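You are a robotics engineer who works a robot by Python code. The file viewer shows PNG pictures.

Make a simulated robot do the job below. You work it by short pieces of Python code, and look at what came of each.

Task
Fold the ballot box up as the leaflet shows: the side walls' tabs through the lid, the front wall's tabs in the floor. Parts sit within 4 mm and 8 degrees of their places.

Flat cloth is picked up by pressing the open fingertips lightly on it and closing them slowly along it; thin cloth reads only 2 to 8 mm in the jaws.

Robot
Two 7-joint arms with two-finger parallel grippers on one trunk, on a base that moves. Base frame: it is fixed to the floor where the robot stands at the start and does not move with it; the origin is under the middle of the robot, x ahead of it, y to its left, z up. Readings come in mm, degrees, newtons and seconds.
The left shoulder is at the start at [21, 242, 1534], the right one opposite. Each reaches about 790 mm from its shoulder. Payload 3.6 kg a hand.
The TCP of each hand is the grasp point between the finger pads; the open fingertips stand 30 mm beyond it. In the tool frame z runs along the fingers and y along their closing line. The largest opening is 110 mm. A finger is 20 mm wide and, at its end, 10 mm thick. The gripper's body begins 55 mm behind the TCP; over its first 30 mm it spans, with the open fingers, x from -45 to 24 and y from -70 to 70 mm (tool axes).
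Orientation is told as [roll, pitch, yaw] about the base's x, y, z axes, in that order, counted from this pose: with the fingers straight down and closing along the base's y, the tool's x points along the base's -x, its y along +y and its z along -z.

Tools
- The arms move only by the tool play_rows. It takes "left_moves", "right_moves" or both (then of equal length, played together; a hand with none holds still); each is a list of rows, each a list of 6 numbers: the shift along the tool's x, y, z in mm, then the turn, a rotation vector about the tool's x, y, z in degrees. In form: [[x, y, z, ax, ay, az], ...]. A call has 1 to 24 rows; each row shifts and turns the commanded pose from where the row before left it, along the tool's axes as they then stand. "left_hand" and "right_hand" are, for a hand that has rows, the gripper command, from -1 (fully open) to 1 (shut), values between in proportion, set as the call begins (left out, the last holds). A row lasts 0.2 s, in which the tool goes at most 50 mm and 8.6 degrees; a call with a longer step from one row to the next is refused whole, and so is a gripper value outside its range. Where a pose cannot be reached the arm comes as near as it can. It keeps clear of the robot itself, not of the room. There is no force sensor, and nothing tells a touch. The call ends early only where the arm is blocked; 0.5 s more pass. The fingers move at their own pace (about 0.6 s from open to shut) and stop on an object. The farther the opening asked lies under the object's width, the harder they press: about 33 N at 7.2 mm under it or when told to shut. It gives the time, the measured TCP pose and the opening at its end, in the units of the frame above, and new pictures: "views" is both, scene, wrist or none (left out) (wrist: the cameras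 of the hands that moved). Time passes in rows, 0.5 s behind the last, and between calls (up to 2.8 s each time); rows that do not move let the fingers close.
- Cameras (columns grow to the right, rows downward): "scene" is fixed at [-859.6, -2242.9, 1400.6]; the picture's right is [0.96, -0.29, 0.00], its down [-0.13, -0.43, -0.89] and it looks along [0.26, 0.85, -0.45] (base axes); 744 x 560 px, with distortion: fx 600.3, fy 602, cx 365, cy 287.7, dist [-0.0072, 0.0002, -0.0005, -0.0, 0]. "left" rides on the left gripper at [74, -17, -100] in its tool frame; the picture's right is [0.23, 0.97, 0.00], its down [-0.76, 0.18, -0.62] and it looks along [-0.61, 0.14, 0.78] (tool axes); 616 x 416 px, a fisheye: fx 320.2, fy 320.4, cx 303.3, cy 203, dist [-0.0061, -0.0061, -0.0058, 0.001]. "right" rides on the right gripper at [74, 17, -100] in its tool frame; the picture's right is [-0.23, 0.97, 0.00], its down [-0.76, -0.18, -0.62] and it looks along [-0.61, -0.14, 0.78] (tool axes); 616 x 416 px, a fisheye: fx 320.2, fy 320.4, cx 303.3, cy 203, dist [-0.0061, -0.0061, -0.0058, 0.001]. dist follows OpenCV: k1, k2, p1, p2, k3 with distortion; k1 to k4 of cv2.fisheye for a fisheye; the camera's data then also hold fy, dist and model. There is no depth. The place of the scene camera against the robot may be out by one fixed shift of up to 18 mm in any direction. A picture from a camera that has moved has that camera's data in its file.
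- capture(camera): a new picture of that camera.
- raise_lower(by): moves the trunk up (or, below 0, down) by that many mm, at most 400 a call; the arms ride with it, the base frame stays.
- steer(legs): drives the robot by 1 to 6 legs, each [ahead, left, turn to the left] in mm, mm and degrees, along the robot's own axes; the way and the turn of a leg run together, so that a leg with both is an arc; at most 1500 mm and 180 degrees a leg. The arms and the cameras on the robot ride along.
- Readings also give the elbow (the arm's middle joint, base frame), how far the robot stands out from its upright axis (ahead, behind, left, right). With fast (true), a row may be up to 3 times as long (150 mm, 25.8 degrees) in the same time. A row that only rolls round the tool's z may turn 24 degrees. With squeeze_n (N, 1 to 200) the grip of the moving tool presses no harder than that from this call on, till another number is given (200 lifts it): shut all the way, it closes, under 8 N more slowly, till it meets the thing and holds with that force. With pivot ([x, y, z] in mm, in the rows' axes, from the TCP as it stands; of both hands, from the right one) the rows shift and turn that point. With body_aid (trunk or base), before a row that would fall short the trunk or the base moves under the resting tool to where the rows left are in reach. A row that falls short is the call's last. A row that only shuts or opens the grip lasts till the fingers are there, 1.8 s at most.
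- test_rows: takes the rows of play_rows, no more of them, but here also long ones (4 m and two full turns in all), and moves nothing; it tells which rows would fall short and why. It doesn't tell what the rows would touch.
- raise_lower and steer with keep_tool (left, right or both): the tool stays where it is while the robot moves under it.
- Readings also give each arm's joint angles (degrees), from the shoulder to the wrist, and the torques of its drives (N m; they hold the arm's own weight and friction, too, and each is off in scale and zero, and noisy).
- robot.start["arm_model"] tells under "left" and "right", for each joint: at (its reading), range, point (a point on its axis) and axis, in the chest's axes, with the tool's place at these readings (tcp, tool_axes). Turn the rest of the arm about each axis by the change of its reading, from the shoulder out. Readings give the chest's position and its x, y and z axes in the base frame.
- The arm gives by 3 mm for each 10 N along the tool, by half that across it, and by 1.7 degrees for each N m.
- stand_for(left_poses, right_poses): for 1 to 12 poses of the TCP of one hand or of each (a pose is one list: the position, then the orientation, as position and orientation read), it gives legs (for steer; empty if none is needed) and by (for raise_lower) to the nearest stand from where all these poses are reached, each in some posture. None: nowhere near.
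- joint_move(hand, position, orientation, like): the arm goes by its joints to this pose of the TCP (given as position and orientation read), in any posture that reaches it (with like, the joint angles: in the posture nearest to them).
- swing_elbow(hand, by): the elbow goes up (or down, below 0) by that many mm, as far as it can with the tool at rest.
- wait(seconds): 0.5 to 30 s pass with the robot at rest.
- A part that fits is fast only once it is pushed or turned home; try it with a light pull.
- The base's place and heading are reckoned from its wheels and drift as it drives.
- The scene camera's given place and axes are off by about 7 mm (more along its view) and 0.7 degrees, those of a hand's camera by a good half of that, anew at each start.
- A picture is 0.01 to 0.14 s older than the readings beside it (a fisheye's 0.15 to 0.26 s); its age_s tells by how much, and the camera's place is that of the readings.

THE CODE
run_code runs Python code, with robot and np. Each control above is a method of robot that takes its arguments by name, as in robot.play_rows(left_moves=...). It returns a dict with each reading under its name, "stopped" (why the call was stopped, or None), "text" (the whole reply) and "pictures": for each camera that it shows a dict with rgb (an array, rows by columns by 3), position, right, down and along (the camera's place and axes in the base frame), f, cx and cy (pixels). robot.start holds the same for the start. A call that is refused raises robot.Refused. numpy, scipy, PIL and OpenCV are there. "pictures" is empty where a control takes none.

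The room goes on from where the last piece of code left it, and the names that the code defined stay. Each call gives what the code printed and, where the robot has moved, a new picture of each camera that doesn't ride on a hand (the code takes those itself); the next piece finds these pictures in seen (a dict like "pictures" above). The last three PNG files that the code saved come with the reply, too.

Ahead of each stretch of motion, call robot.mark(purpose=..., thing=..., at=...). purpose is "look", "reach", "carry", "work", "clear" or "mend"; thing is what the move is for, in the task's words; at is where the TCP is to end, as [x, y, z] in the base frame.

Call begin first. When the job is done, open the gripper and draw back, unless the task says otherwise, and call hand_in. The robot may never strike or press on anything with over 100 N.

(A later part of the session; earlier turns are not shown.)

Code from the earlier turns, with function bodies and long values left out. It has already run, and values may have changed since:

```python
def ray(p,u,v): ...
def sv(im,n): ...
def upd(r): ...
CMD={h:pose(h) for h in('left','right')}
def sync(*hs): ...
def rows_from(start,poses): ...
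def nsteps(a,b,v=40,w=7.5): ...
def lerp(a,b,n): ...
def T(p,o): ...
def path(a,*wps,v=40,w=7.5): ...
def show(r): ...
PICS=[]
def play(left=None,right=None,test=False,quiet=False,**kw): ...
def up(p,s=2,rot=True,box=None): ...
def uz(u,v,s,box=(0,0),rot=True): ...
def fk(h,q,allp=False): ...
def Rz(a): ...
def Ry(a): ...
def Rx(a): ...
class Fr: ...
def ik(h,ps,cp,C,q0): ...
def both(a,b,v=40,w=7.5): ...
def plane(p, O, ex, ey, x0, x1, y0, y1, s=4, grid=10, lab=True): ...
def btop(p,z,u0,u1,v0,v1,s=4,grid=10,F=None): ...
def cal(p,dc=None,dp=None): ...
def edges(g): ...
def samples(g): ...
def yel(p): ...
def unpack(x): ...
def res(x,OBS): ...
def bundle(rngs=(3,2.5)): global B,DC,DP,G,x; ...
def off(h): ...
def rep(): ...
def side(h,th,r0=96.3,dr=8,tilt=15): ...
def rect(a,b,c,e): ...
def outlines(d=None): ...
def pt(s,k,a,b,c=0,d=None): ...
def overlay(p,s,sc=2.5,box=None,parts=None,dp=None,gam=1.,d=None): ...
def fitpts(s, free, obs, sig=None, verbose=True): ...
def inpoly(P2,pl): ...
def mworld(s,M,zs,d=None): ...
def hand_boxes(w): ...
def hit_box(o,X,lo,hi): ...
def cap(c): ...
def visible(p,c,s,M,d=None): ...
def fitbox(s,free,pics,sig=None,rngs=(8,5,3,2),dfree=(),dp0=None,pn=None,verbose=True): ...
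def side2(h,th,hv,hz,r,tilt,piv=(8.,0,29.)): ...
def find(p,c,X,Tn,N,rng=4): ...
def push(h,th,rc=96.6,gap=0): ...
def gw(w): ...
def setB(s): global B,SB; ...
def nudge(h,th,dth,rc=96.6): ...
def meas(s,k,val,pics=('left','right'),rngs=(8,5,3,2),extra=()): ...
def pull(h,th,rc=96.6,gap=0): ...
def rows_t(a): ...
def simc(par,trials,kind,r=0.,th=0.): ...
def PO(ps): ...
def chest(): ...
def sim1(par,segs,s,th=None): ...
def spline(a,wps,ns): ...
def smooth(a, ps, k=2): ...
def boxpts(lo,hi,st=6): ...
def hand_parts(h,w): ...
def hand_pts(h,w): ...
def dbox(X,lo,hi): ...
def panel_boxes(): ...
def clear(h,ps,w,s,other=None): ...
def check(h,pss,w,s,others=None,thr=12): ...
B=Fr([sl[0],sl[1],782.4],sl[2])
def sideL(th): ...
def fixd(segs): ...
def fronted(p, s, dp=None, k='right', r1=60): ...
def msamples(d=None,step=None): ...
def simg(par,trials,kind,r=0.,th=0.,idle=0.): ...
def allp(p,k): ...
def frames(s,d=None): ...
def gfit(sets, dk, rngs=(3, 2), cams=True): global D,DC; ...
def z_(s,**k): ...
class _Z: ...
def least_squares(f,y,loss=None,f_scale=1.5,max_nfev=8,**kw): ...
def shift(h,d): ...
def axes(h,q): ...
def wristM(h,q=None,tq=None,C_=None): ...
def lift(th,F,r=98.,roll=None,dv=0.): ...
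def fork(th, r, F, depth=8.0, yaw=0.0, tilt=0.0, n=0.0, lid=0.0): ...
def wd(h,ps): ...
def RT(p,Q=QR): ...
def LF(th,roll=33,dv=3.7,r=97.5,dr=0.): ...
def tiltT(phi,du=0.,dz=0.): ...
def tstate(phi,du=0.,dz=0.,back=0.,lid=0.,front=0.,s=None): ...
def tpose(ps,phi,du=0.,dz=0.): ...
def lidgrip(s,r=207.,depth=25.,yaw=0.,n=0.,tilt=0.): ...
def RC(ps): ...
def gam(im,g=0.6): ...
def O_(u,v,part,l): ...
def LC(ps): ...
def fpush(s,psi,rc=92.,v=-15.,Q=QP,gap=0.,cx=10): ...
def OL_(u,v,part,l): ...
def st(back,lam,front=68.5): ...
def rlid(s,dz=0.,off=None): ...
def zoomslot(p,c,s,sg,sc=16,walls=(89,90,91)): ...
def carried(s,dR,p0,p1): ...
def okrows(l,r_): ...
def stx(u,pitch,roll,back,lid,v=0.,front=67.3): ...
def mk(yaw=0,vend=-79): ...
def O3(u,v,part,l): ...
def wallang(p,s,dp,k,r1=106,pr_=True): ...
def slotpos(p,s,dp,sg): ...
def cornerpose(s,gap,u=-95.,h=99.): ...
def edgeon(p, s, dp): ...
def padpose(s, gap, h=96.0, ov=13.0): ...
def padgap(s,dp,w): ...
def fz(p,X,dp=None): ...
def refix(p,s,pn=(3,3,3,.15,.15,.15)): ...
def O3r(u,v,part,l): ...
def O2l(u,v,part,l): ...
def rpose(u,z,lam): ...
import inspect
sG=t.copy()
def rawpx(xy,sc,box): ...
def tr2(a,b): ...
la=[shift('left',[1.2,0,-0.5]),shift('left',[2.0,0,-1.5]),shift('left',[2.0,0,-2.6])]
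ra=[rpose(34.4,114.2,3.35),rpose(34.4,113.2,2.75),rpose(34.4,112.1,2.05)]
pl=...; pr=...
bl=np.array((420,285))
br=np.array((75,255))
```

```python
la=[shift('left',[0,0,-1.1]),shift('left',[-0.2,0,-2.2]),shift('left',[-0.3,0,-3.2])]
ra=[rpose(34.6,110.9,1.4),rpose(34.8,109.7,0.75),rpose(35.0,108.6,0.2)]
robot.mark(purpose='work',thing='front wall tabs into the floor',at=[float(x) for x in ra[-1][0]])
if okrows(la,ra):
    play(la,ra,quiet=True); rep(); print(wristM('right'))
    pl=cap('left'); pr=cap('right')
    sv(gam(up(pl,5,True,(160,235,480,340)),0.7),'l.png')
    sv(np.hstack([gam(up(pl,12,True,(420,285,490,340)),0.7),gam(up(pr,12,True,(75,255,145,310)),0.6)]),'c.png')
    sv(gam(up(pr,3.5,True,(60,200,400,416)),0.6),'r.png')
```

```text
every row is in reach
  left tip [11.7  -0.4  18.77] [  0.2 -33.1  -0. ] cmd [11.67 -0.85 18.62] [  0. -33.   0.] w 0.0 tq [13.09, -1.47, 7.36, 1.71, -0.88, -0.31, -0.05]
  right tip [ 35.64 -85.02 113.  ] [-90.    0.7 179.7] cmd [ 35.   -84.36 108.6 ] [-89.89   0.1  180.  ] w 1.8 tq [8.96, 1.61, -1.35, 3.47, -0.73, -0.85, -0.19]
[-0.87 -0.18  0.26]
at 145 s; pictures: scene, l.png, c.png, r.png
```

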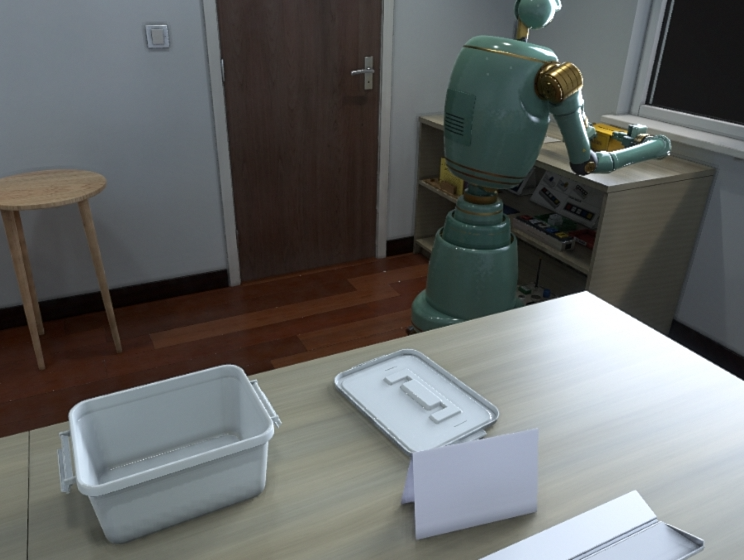

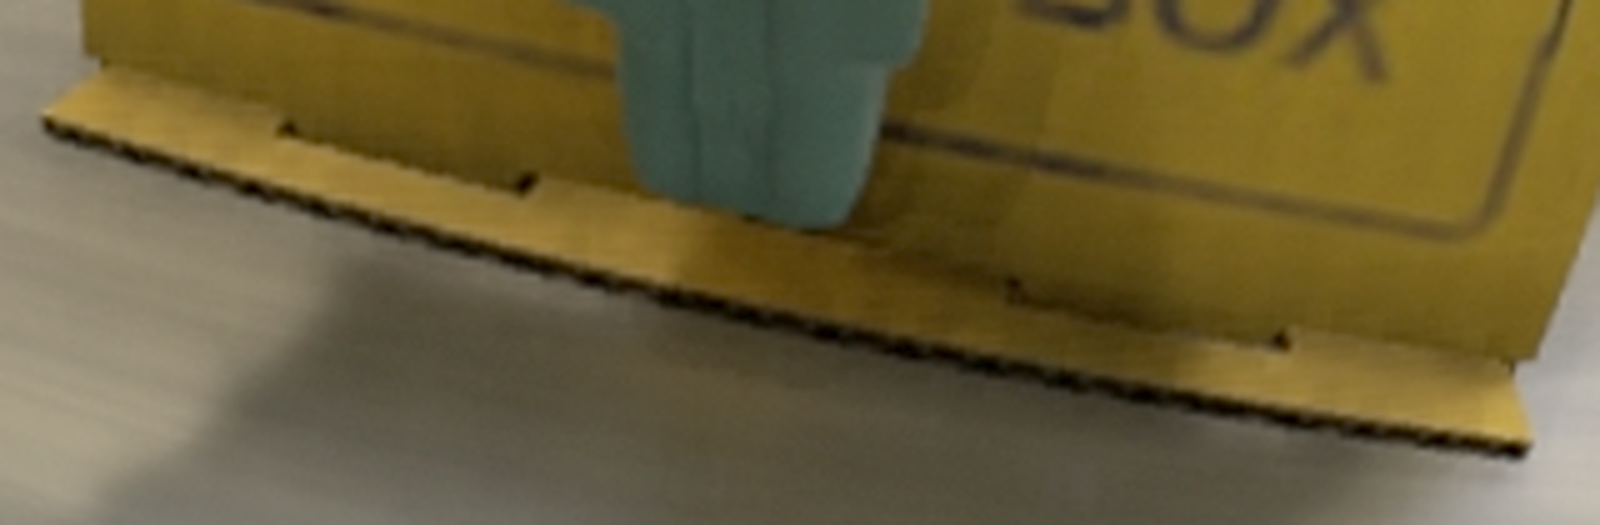

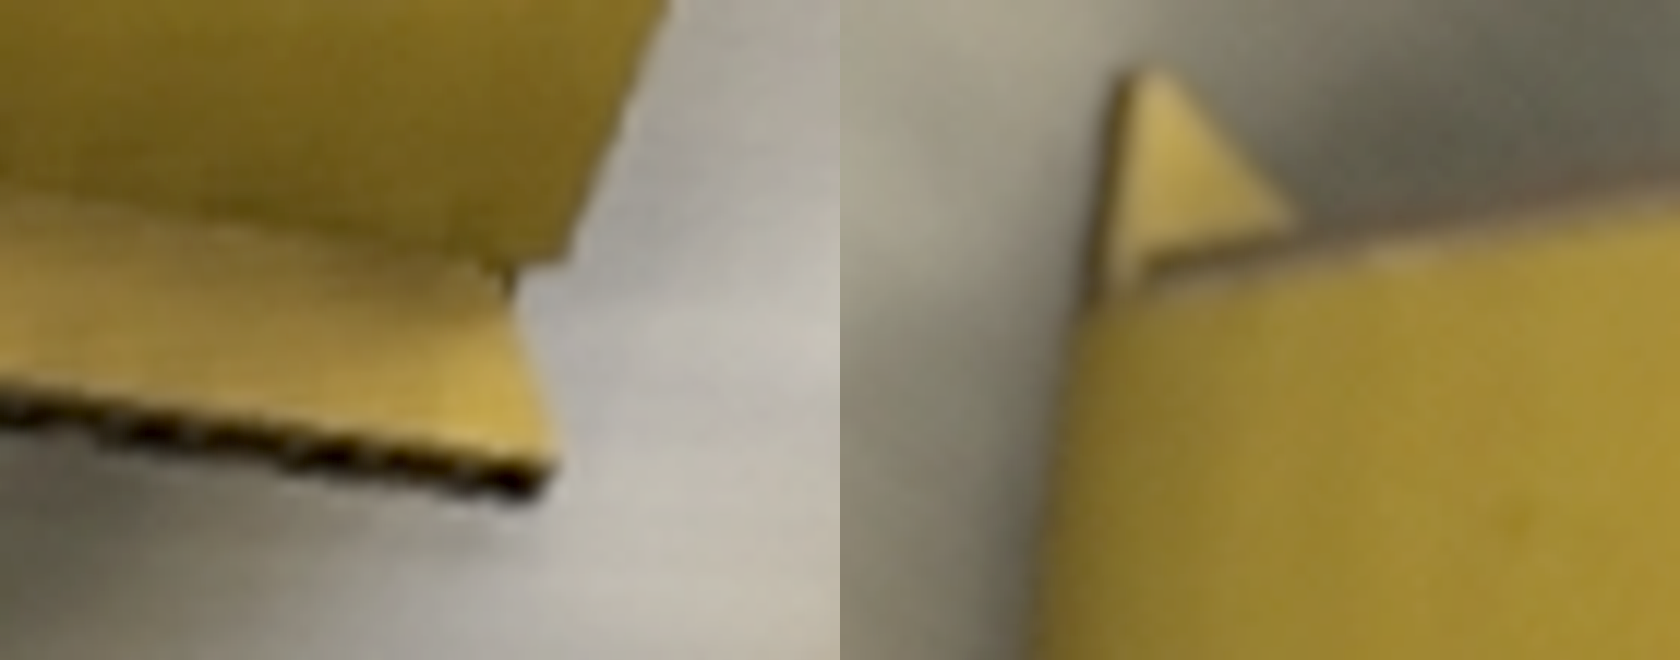

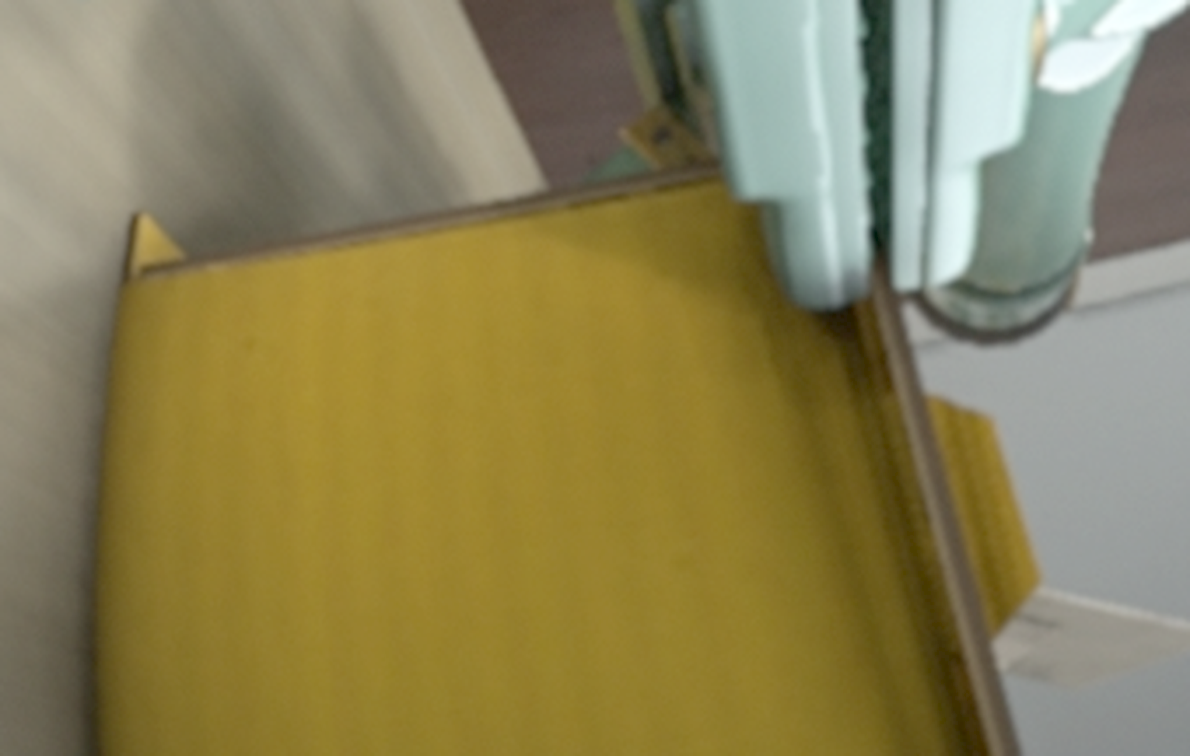

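```python
print('wall corner',tr2((pl,rawpx((567,258),12,bl)),(pr,rawpx((1135-840,262),12,br))))
print('floor corner top',tr2((pl,rawpx((560,462),12,bl)),(pr,rawpx((1145-840,65),12,br))))
print('side wall foot',tr2((pl,rawpx((512,295),12,bl)),(pr,rawpx((1095-840,320),12,br))))
ims=[]
for p in PICS[-6:]:
    if p['cam']=='left': ims.append(np.hstack([gam(up(p,10,True,(205,248,285,285)),0.6),gam(up(p,10,True,(350,280,430,317)),0.6)]))
sv(np.vstack(ims),'l.png')
sv(np.hstack([gam(up(p,4.5,True,(250,230,370,416)),0.5) for p in PICS[-6:] if p['cam']=='right']),'r.png')
```

```text
wall corner (array([ 20.1, -83.2,   2.1]), [0.1, 0.1])
floor corner top (array([  8.2, -81.2,  -0.5]), [0.2, 0.2])
side wall foot (array([ 21.8, -81.9,  -1. ]), [0.1, 0.1])
at 145 s; pictures: l.png, r.png
```

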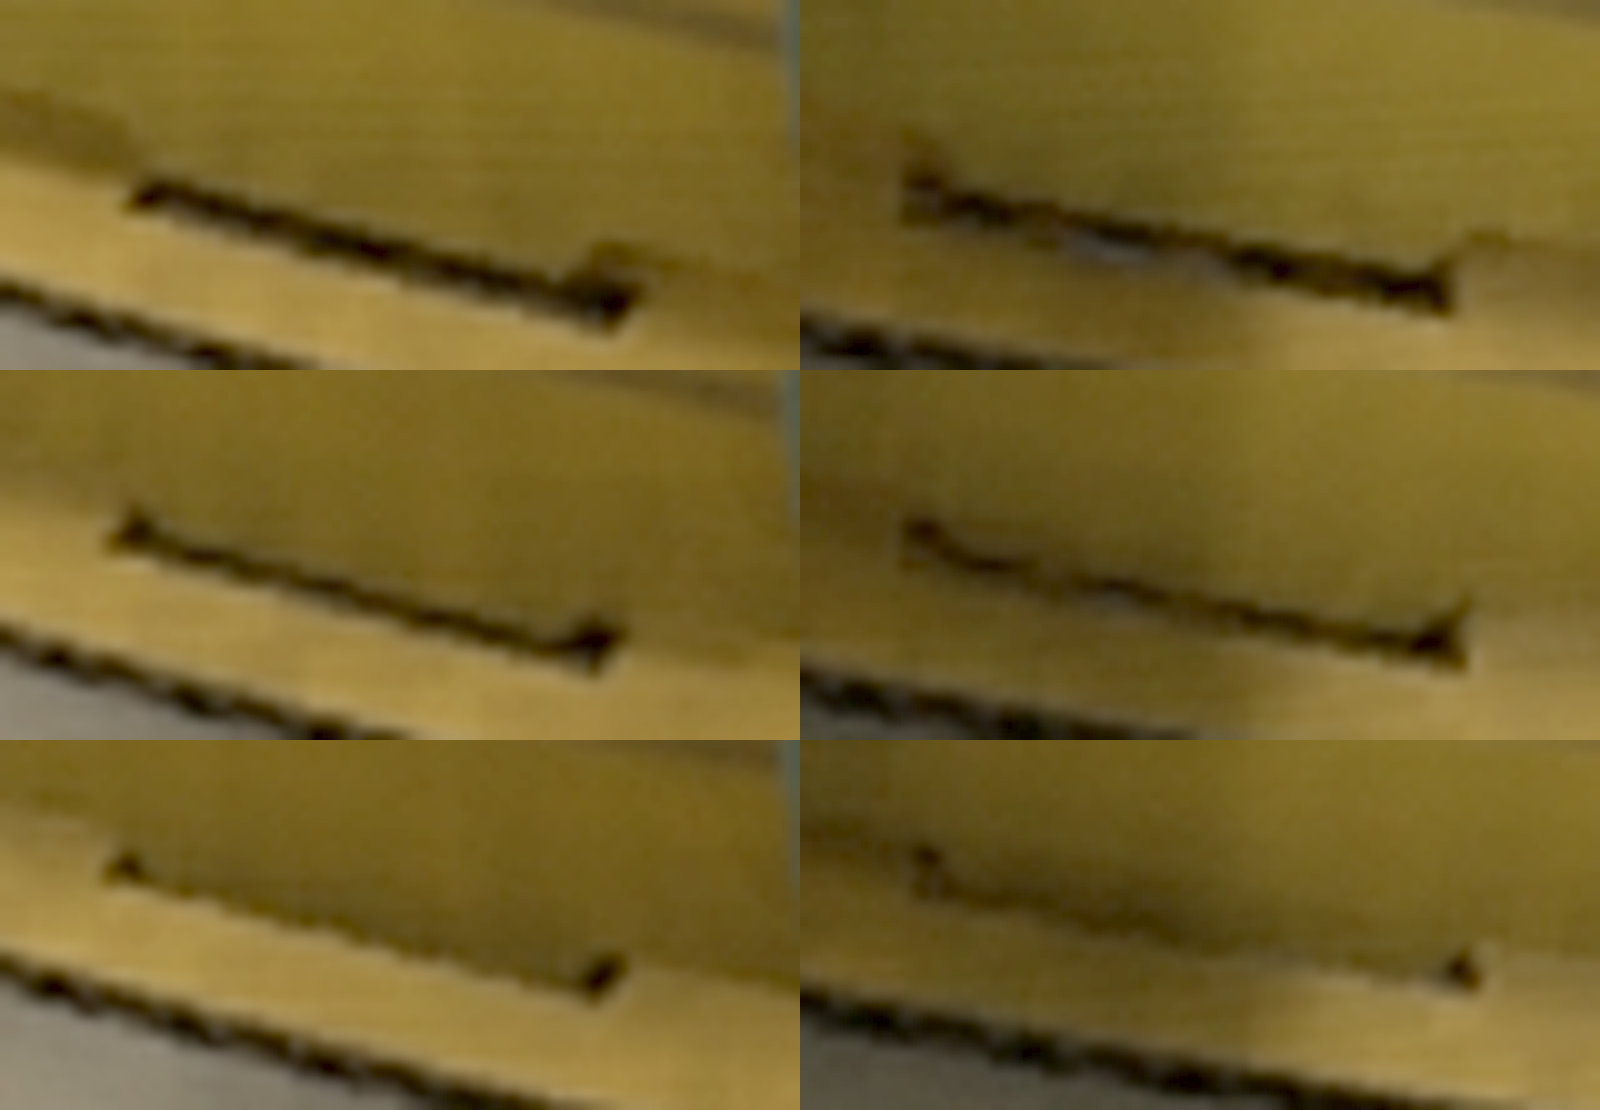

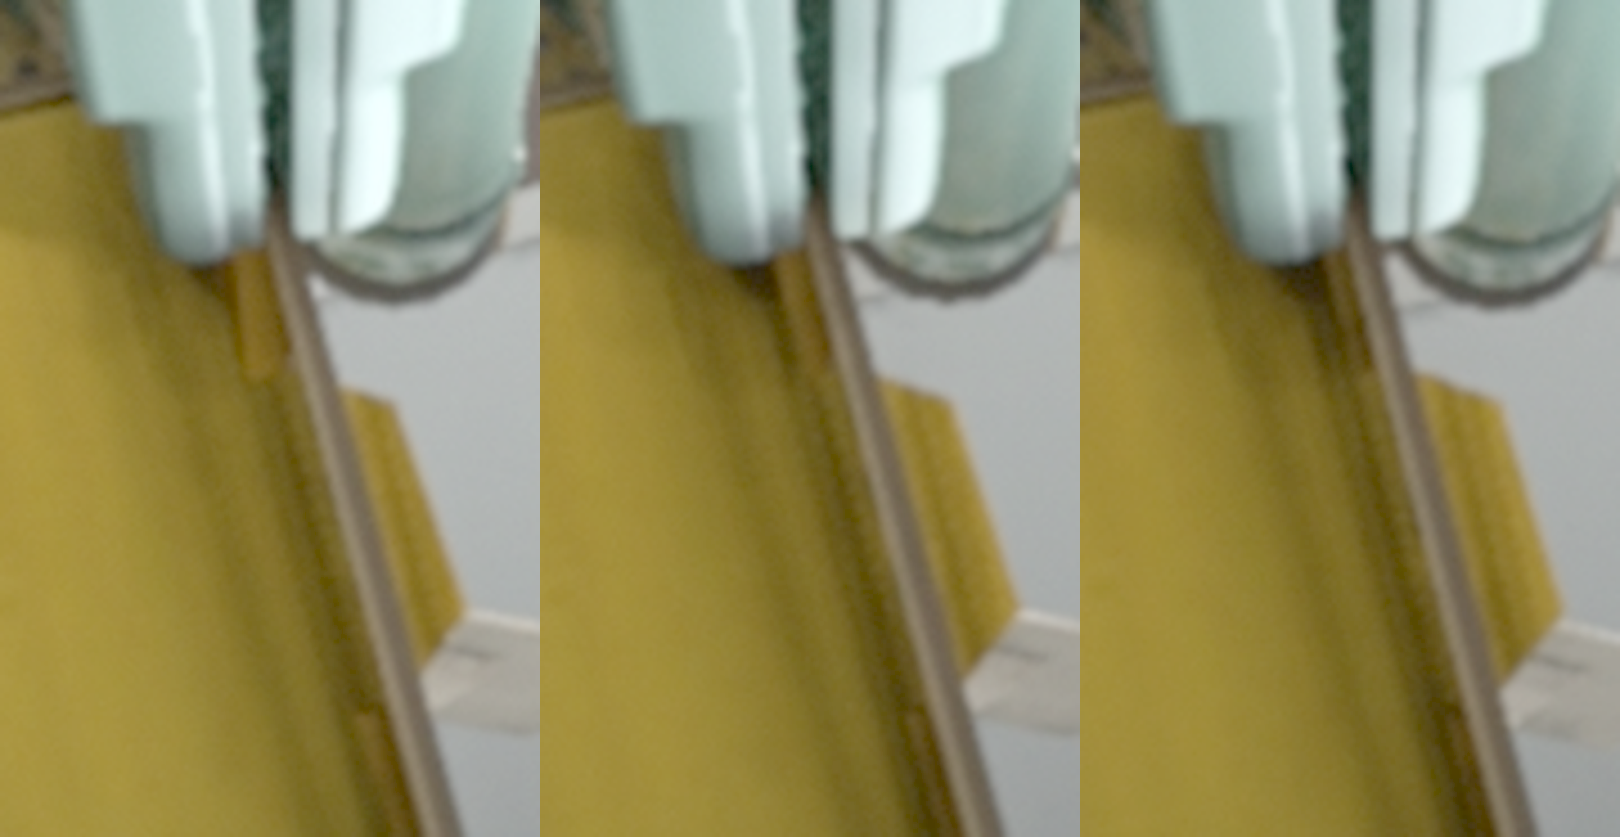

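```python
ims=[]
for p,u,zz in zip([p for p in PICS[-6:] if p['cam']=='left'],(15.1,20.5,20.1),(1,-1,-.7)):
    c=cal(p); print(B.l(c['position']).round(0))
    ims.append(gam(plane(c,B.w([u,0,zz]),-B.R[:,1],B.R[:,2],-90,90,-14,16,s=9,grid=5),0.6))
sv(np.vstack(ims),'l.png')
```

```text
[-118.  -20.   91.]
[-117.  -19.   88.]
[-118.  -19.   85.]
at 145 s; pictures: l.png
```

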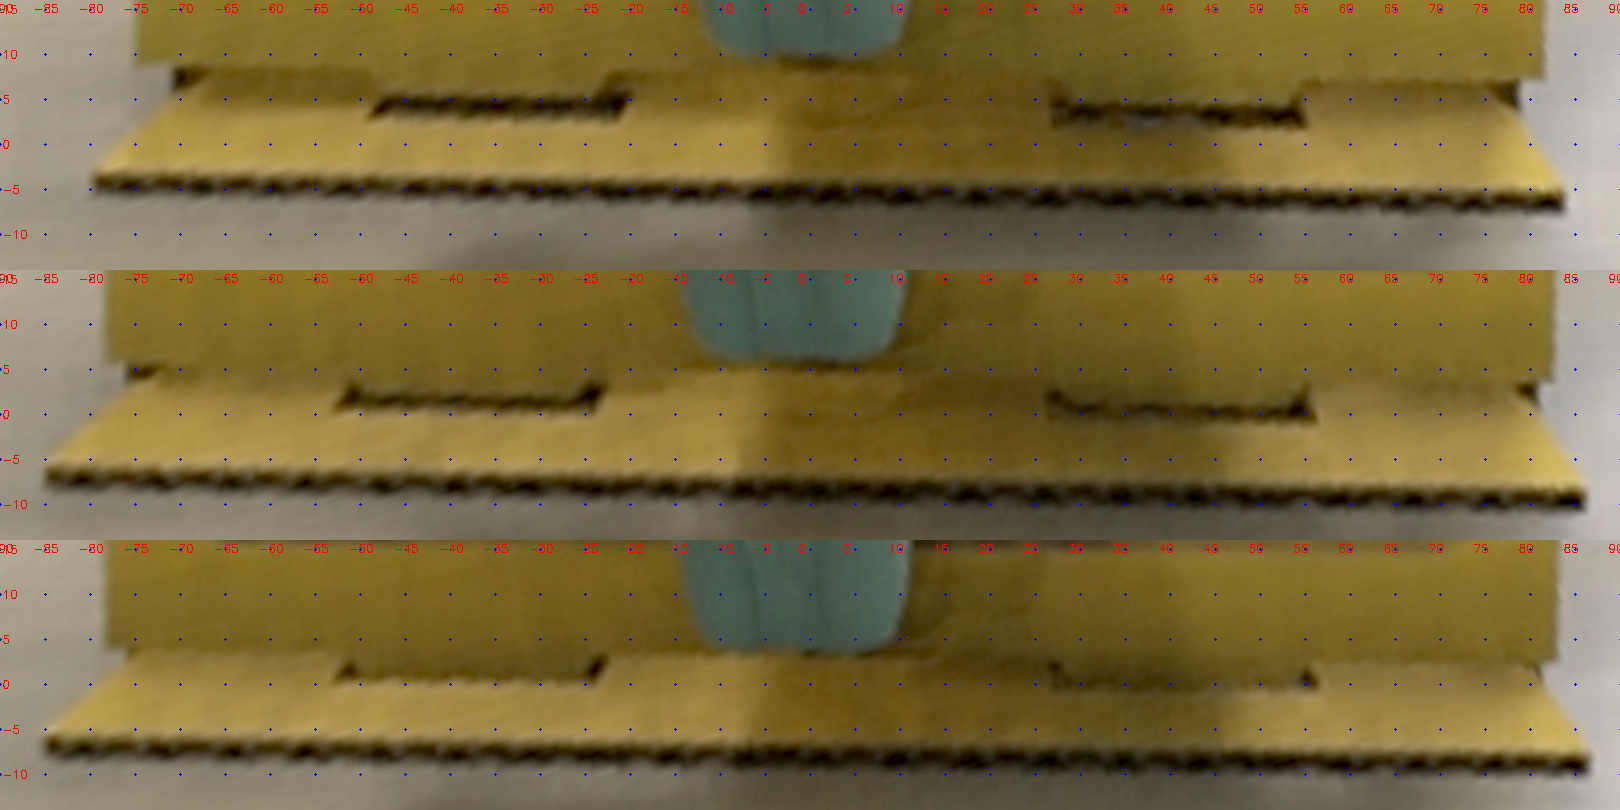

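```python
la=[shift('left',[-2,0,0]),shift('left',[-5,0,0.3]),shift('left',[-10,0,1.5])]
robot.mark(purpose='clear',thing='front wall',at=[float(x) for x in la[-1][0]])
if okrows(la,None):
    play(la,None,quiet=True); rep(); print(wristM('right'))
    pl=cap('left'); pr=cap('right')
    sv(gam(up(pl,5,True,(160,225,480,340)),0.7),'l.png')
    sv(np.hstack([gam(up(pl,12,True,(410,275,480,330)),0.7),gam(up(pr,12,True,(75,255,145,310)),0.6)]),'c.png')
    sv(gam(up(pr,3.5,True,(60,200,400,416)),0.6),'r.png')
```

```text
every row is in reach
  left tip [ 2.32 -0.76 20.27] [  0.1 -33.1   0. ] cmd [ 1.67 -0.85 20.12] [  0. -33.   0.] w 0.0 tq [12.21, -1.44, 6.86, 2.16, -0.48, -0.28, -0.04]
  right tip [ 35.5  -84.82 112.9 ] [-90.    0.8 180. ] cmd [ 35.   -84.36 108.6 ] [-89.89   0.1  180.  ] w 1.8 tq [8.94, 1.48, -1.04, 3.47, -0.66, -0.8, -0.25]
[-0.79 -0.25  0.2 ]
at 146 s; pictures: scene, l.png, c.png, r.png
```

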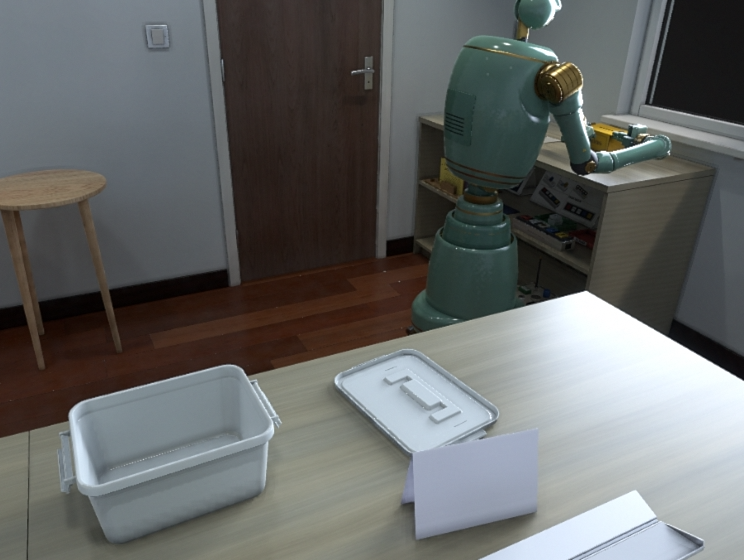

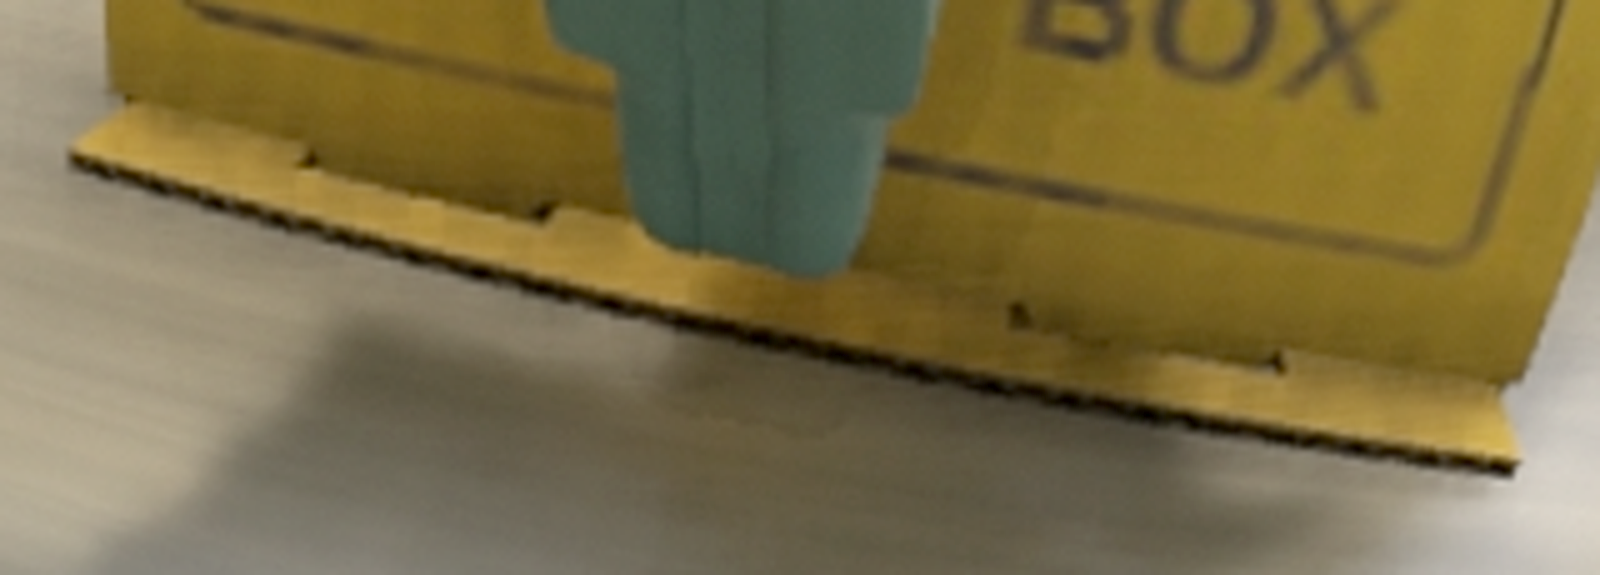

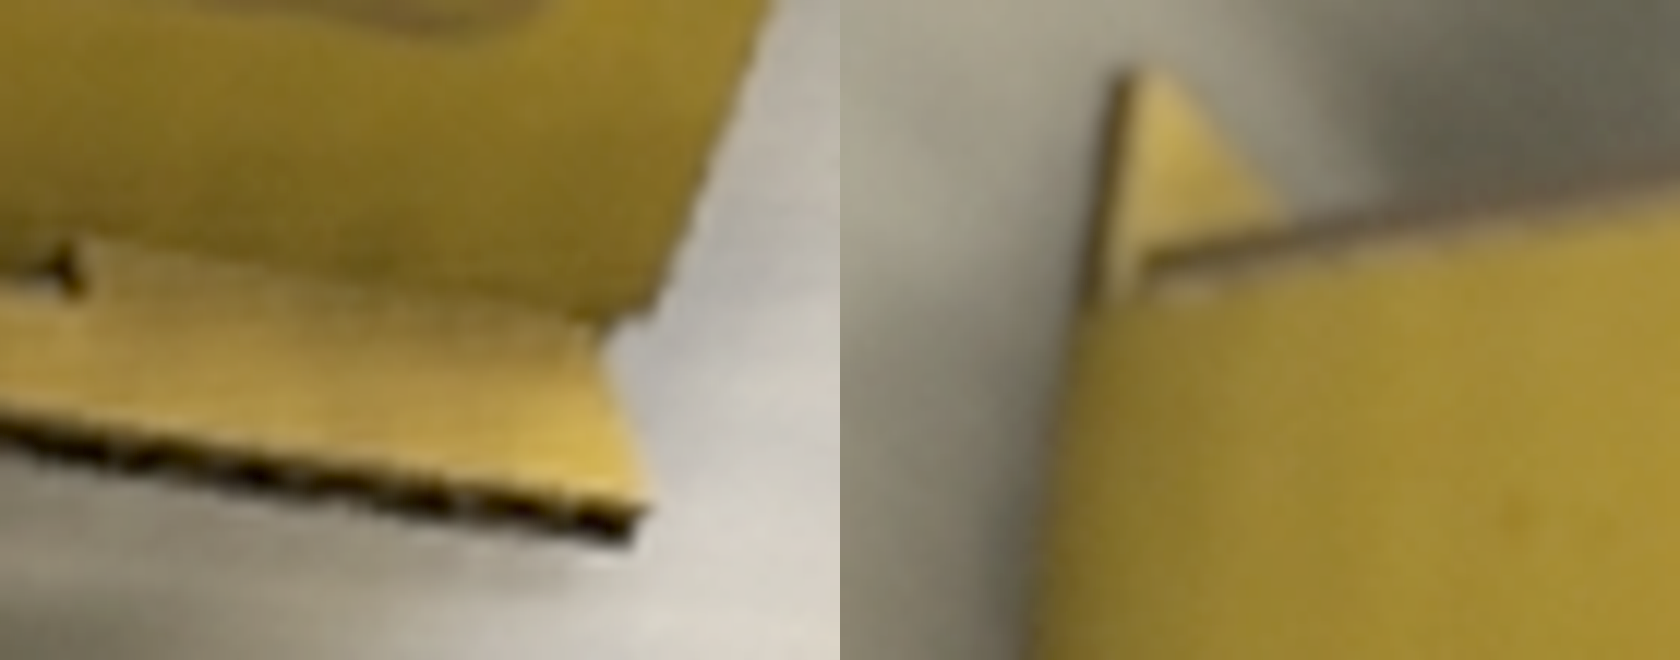

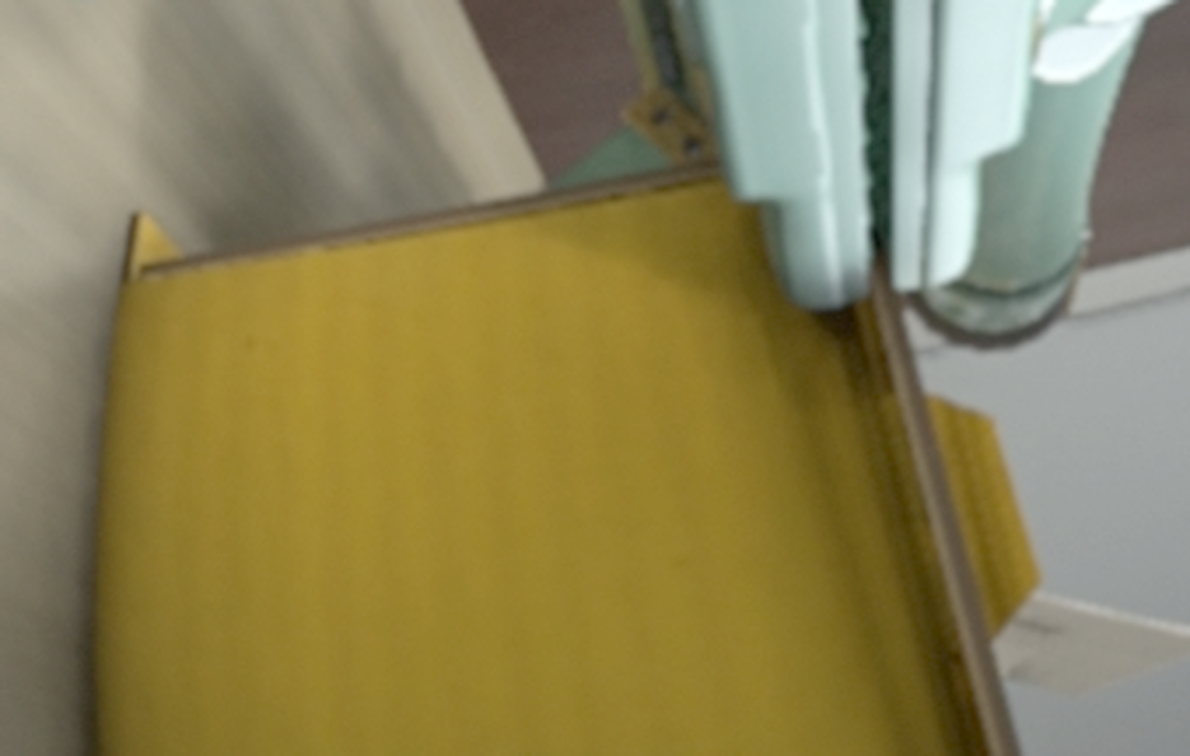

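```python
robot.mark(purpose='clear',thing='lid',at=[float(x) for x in CMD['right'][0]])
ra=[shift('right',[0,-0.5,0.3]),shift('right',[0,-1.5,0.8])]
print(gw(14))
if okrows(None,ra):
    play(None,ra,quiet=True,right_hand=gw(14)); rep(); print(wristM('right'))
    pl=cap('left'); pr=cap('right')
    sv(gam(up(pl,5,True,(160,225,480,340)),0.7),'l.png')
    sv(np.hstack([gam(up(pl,12,True,(410,275,480,330)),0.7),gam(up(pr,12,True,(75,255,145,310)),0.6)]),'c.png')
    sv(gam(up(pr,3.5,True,(60,200,400,416)),0.6),'r.png')
```

```text
0.7454545454545455
every row is in reach
  left tip [ 2.94 -1.48 19.67] [  0.2 -33.1  -0. ] cmd [ 1.67 -0.85 20.12] [  0. -33.   0.] w 0.0 tq [12.52, -1.99, 7.04, 2.16, -0.55, -0.17, -0.1]
  right tip [ 35.65 -86.75 109.98] [-89.2   0.9 179.9] cmd [ 35.   -85.86 109.4 ] [-89.89   0.1  180.  ] w 13.9 tq [12.63, 0.66, -0.49, 5.55, 1.05, 0.62, 0.05]
[1.03 0.05 0.35]
at 147 s; pictures: scene, l.png, c.png, r.png
```

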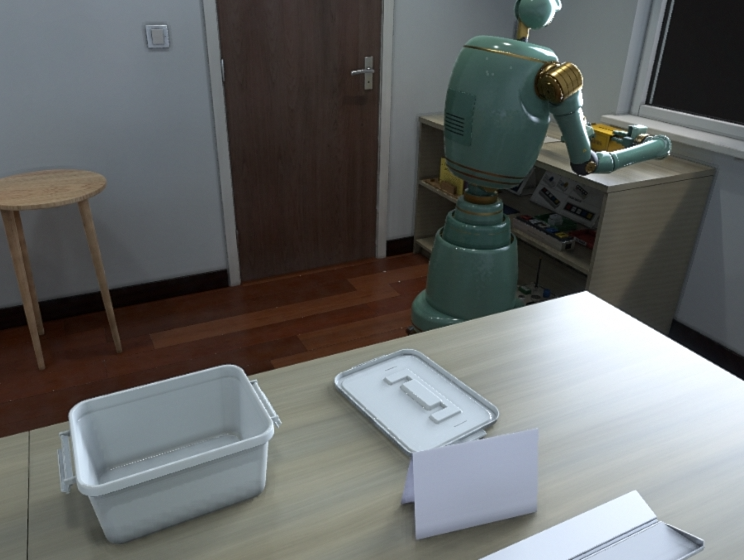

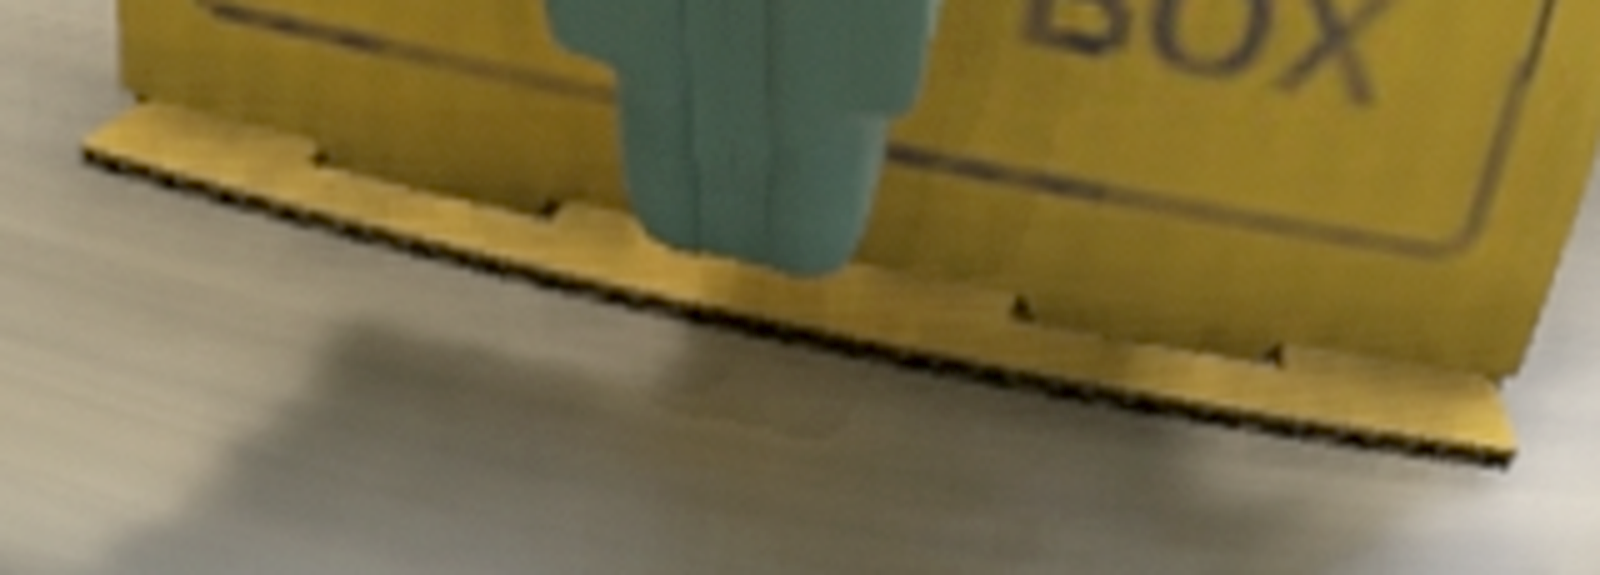

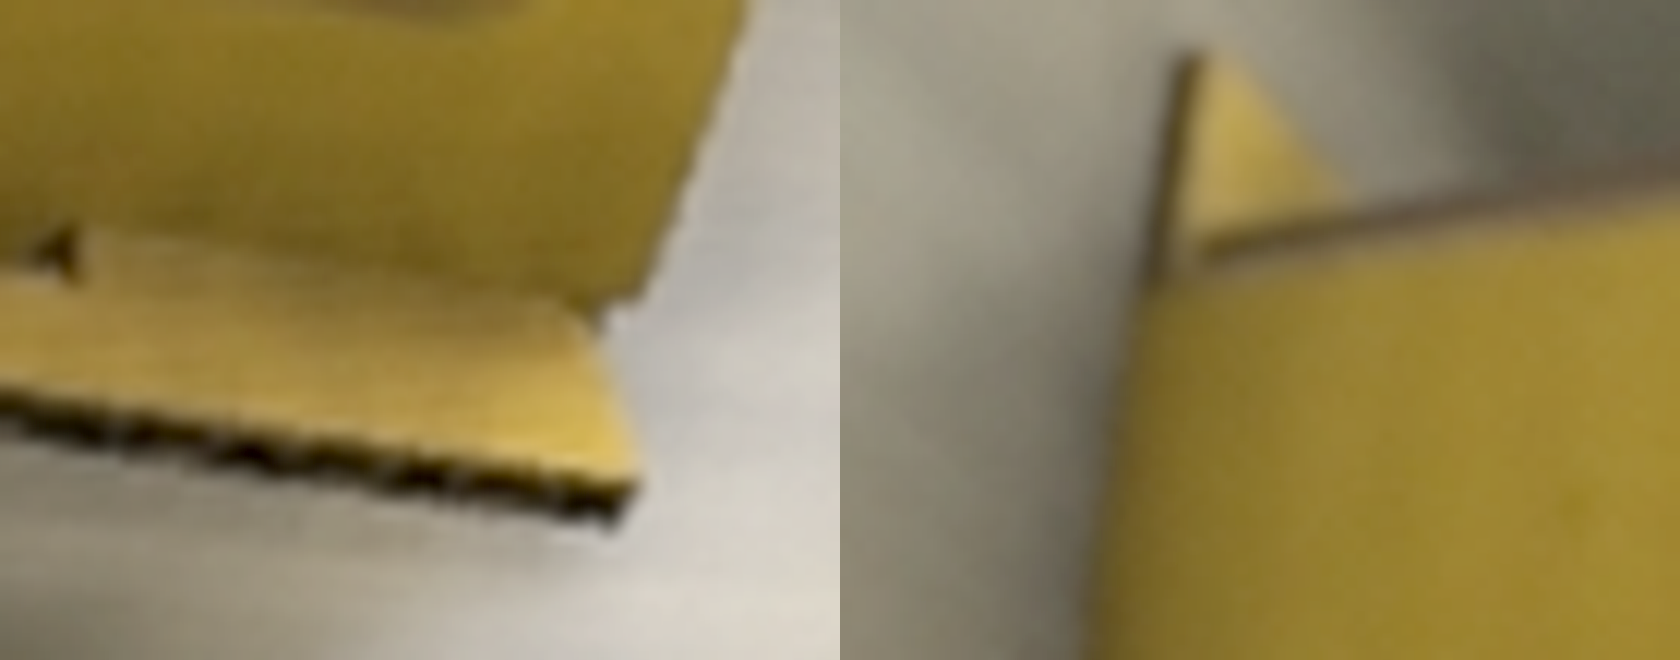

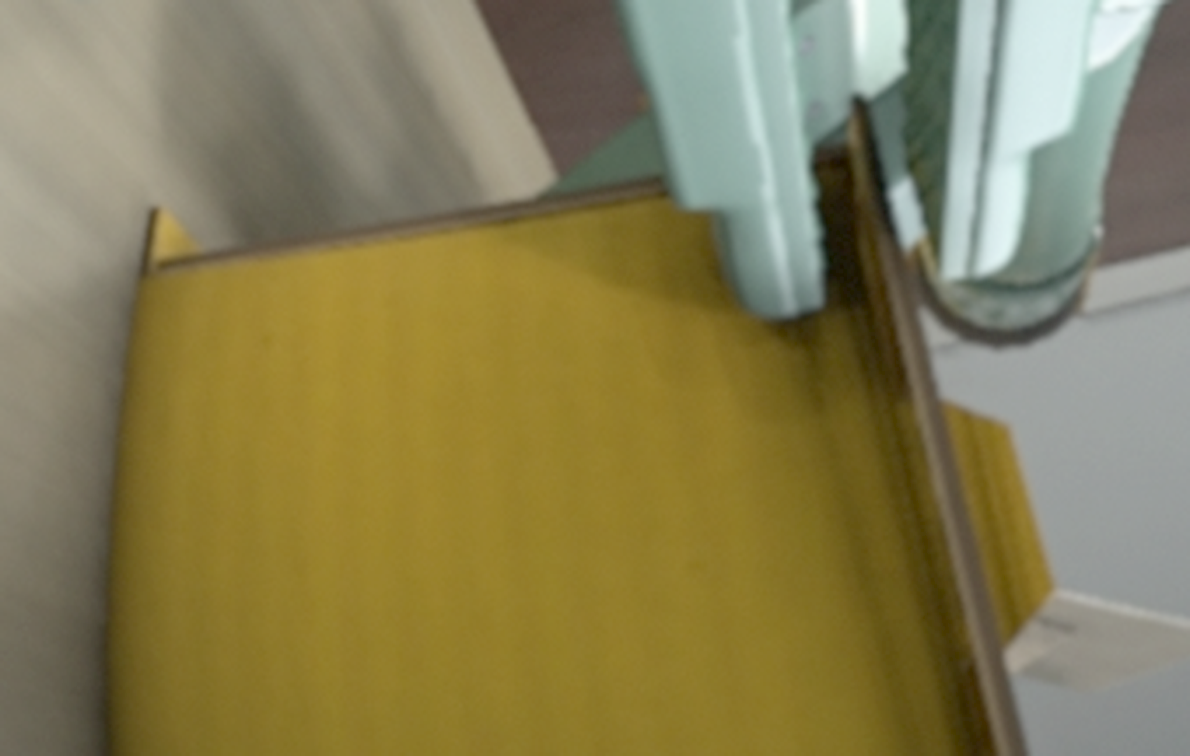

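```python
la=[shift('left',d) for d in ([-8,0,5],[-22,2,25],[-34,6,60],[-40,12,100],[-42,18,135],[-42,22,155])]
ra=[shift('right',d) for d in ([0,-9,1],[0,-28,6],[0,-50,24],[0,-66,52],[0,-75,76],[0,-78,88])]
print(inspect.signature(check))
if okrows(la,ra):
    robot.mark(purpose='clear',thing='ballot box',at=[float(x) for x in ra[-1][0]])
    play(la,ra,quiet=True,left_hand=-1,right_hand=-1); rep()
    pl=cap('left'); pr=cap('right')
    sv(gam(up(pl,2.2),0.75),'l.png'); sv(gam(up(pr,2.2),0.75),'r.png')
```

```text
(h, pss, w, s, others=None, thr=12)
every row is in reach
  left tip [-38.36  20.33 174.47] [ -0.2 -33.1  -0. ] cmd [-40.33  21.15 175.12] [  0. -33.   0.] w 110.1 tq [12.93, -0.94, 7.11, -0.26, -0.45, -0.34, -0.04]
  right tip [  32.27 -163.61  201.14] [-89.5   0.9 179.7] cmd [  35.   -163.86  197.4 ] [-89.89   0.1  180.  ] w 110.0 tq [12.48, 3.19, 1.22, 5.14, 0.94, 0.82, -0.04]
at 148 s; pictures: scene, l.png, r.png
```

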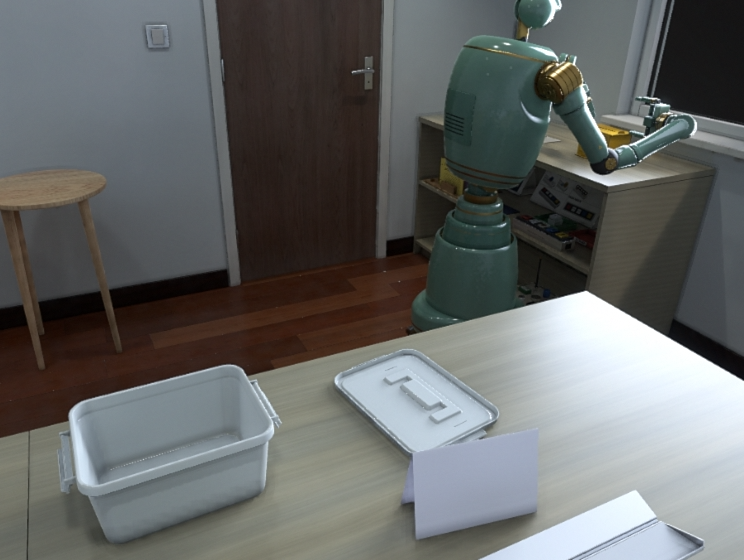

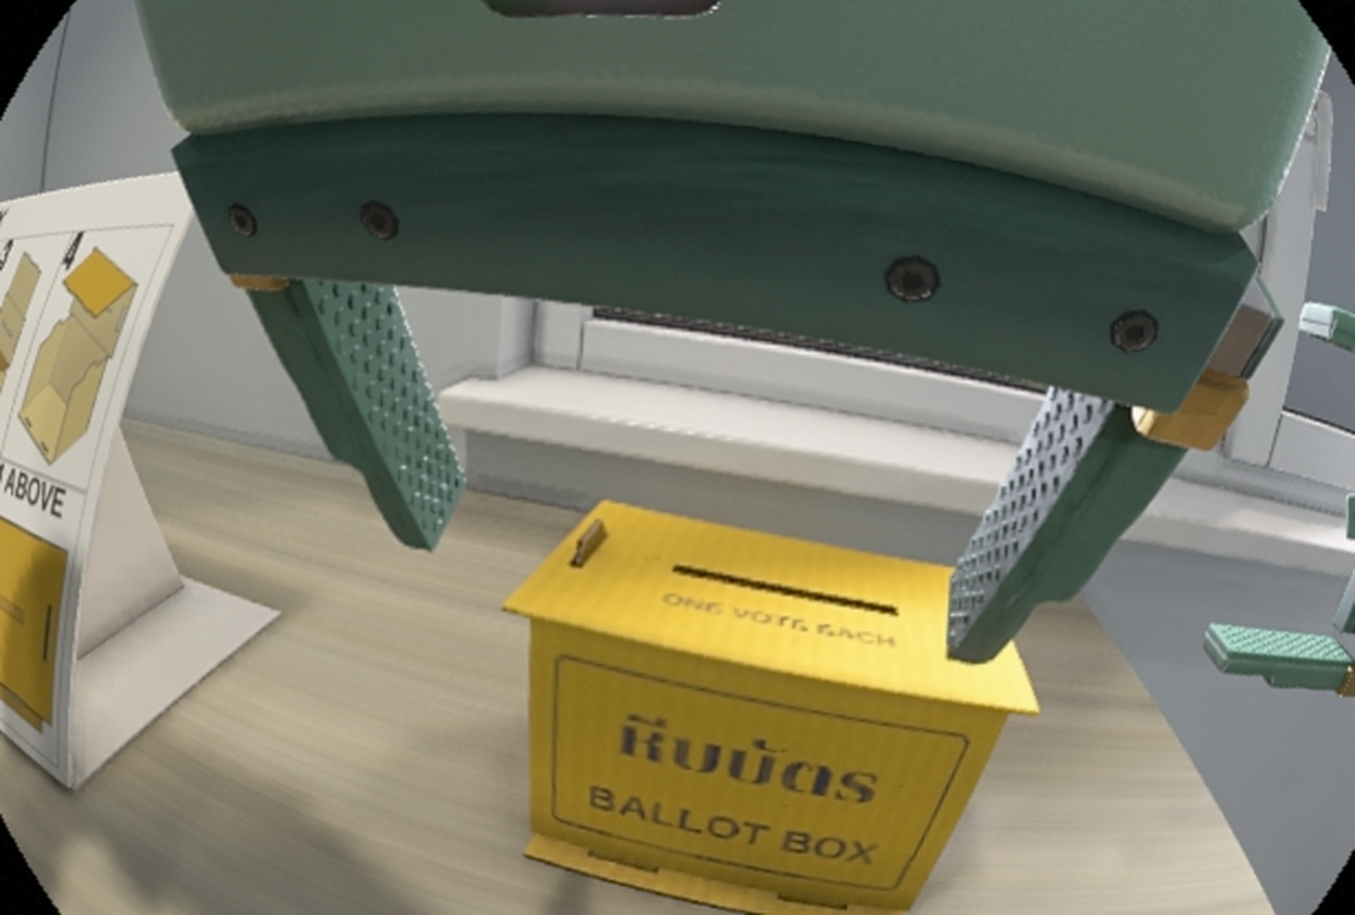

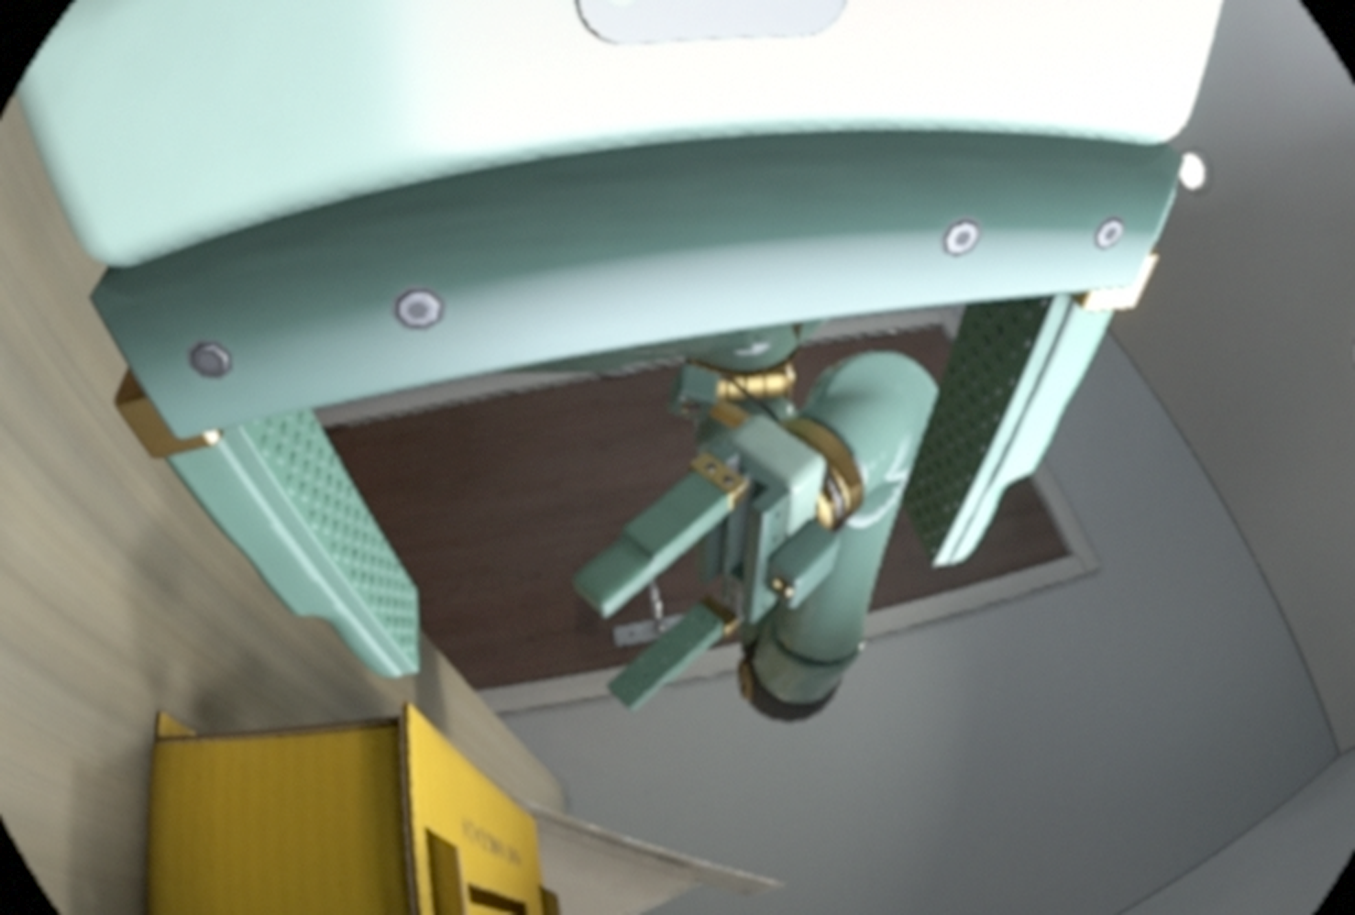

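```python
pl0,pr0=pl,pr
upd(robot.wait(seconds=4))
pl=cap('left'); pr=cap('right')
s0=sG.copy(); s0[[0,1,3]]=B.w([129.5,-2.3,0]); s0[8:11]=90,90.5,89.7
t,dp,dd=fitbox(s0,[0,1,2,7,8,9,10],[pl,pr],rngs=(6,4,3,2),sig=[4,4,2,2,2,2,2])
print(B.l(t[[0,1,3]]))
bx=(215,215,490,416)
sv(np.hstack([gam(up(pl0,3,True,bx),0.7),gam(up(pl,3,True,bx),0.7)]),'l.png')
sv(np.hstack([overlay(pl,t,3,box=bx,dp=dp[0],gam=0.7),overlay(pr,t,3,box=(40,215,315,416),dp=dp[1],gam=0.7)]),'o.png')
sv(np.hstack([gam(up(pr0,4,True,(55,305,265,416)),0.7),gam(up(pr,4,True,(55,305,265,416)),0.7)]),'r.png')
```

```text
state [ 841.24 -219.35    5.48  782.4     0.      0.     89.6    88.03   91.07
   88.89   91.97] sd [1.05 1.06 0.26 0.41 0.13 0.17 0.17] med 0.3 {}
   left dp [-0.39 -0.31 -1.99  0.01 -1.33 -0.21] {'floor': 36, 'left': 0, 'right': 4, 'back': 0, 'lid': 118, 'front': 69}
   right dp [ 0.17  0.43 -0.64 -0.03 -0.88  0.07] {'floor': 9, 'left': 0, 'right': 33, 'back': 0, 'lid': 66, 'front': 16}
[132.08  -3.81   0.  ]
at 152 s; pictures: scene, l.png, o.png, r.png
```

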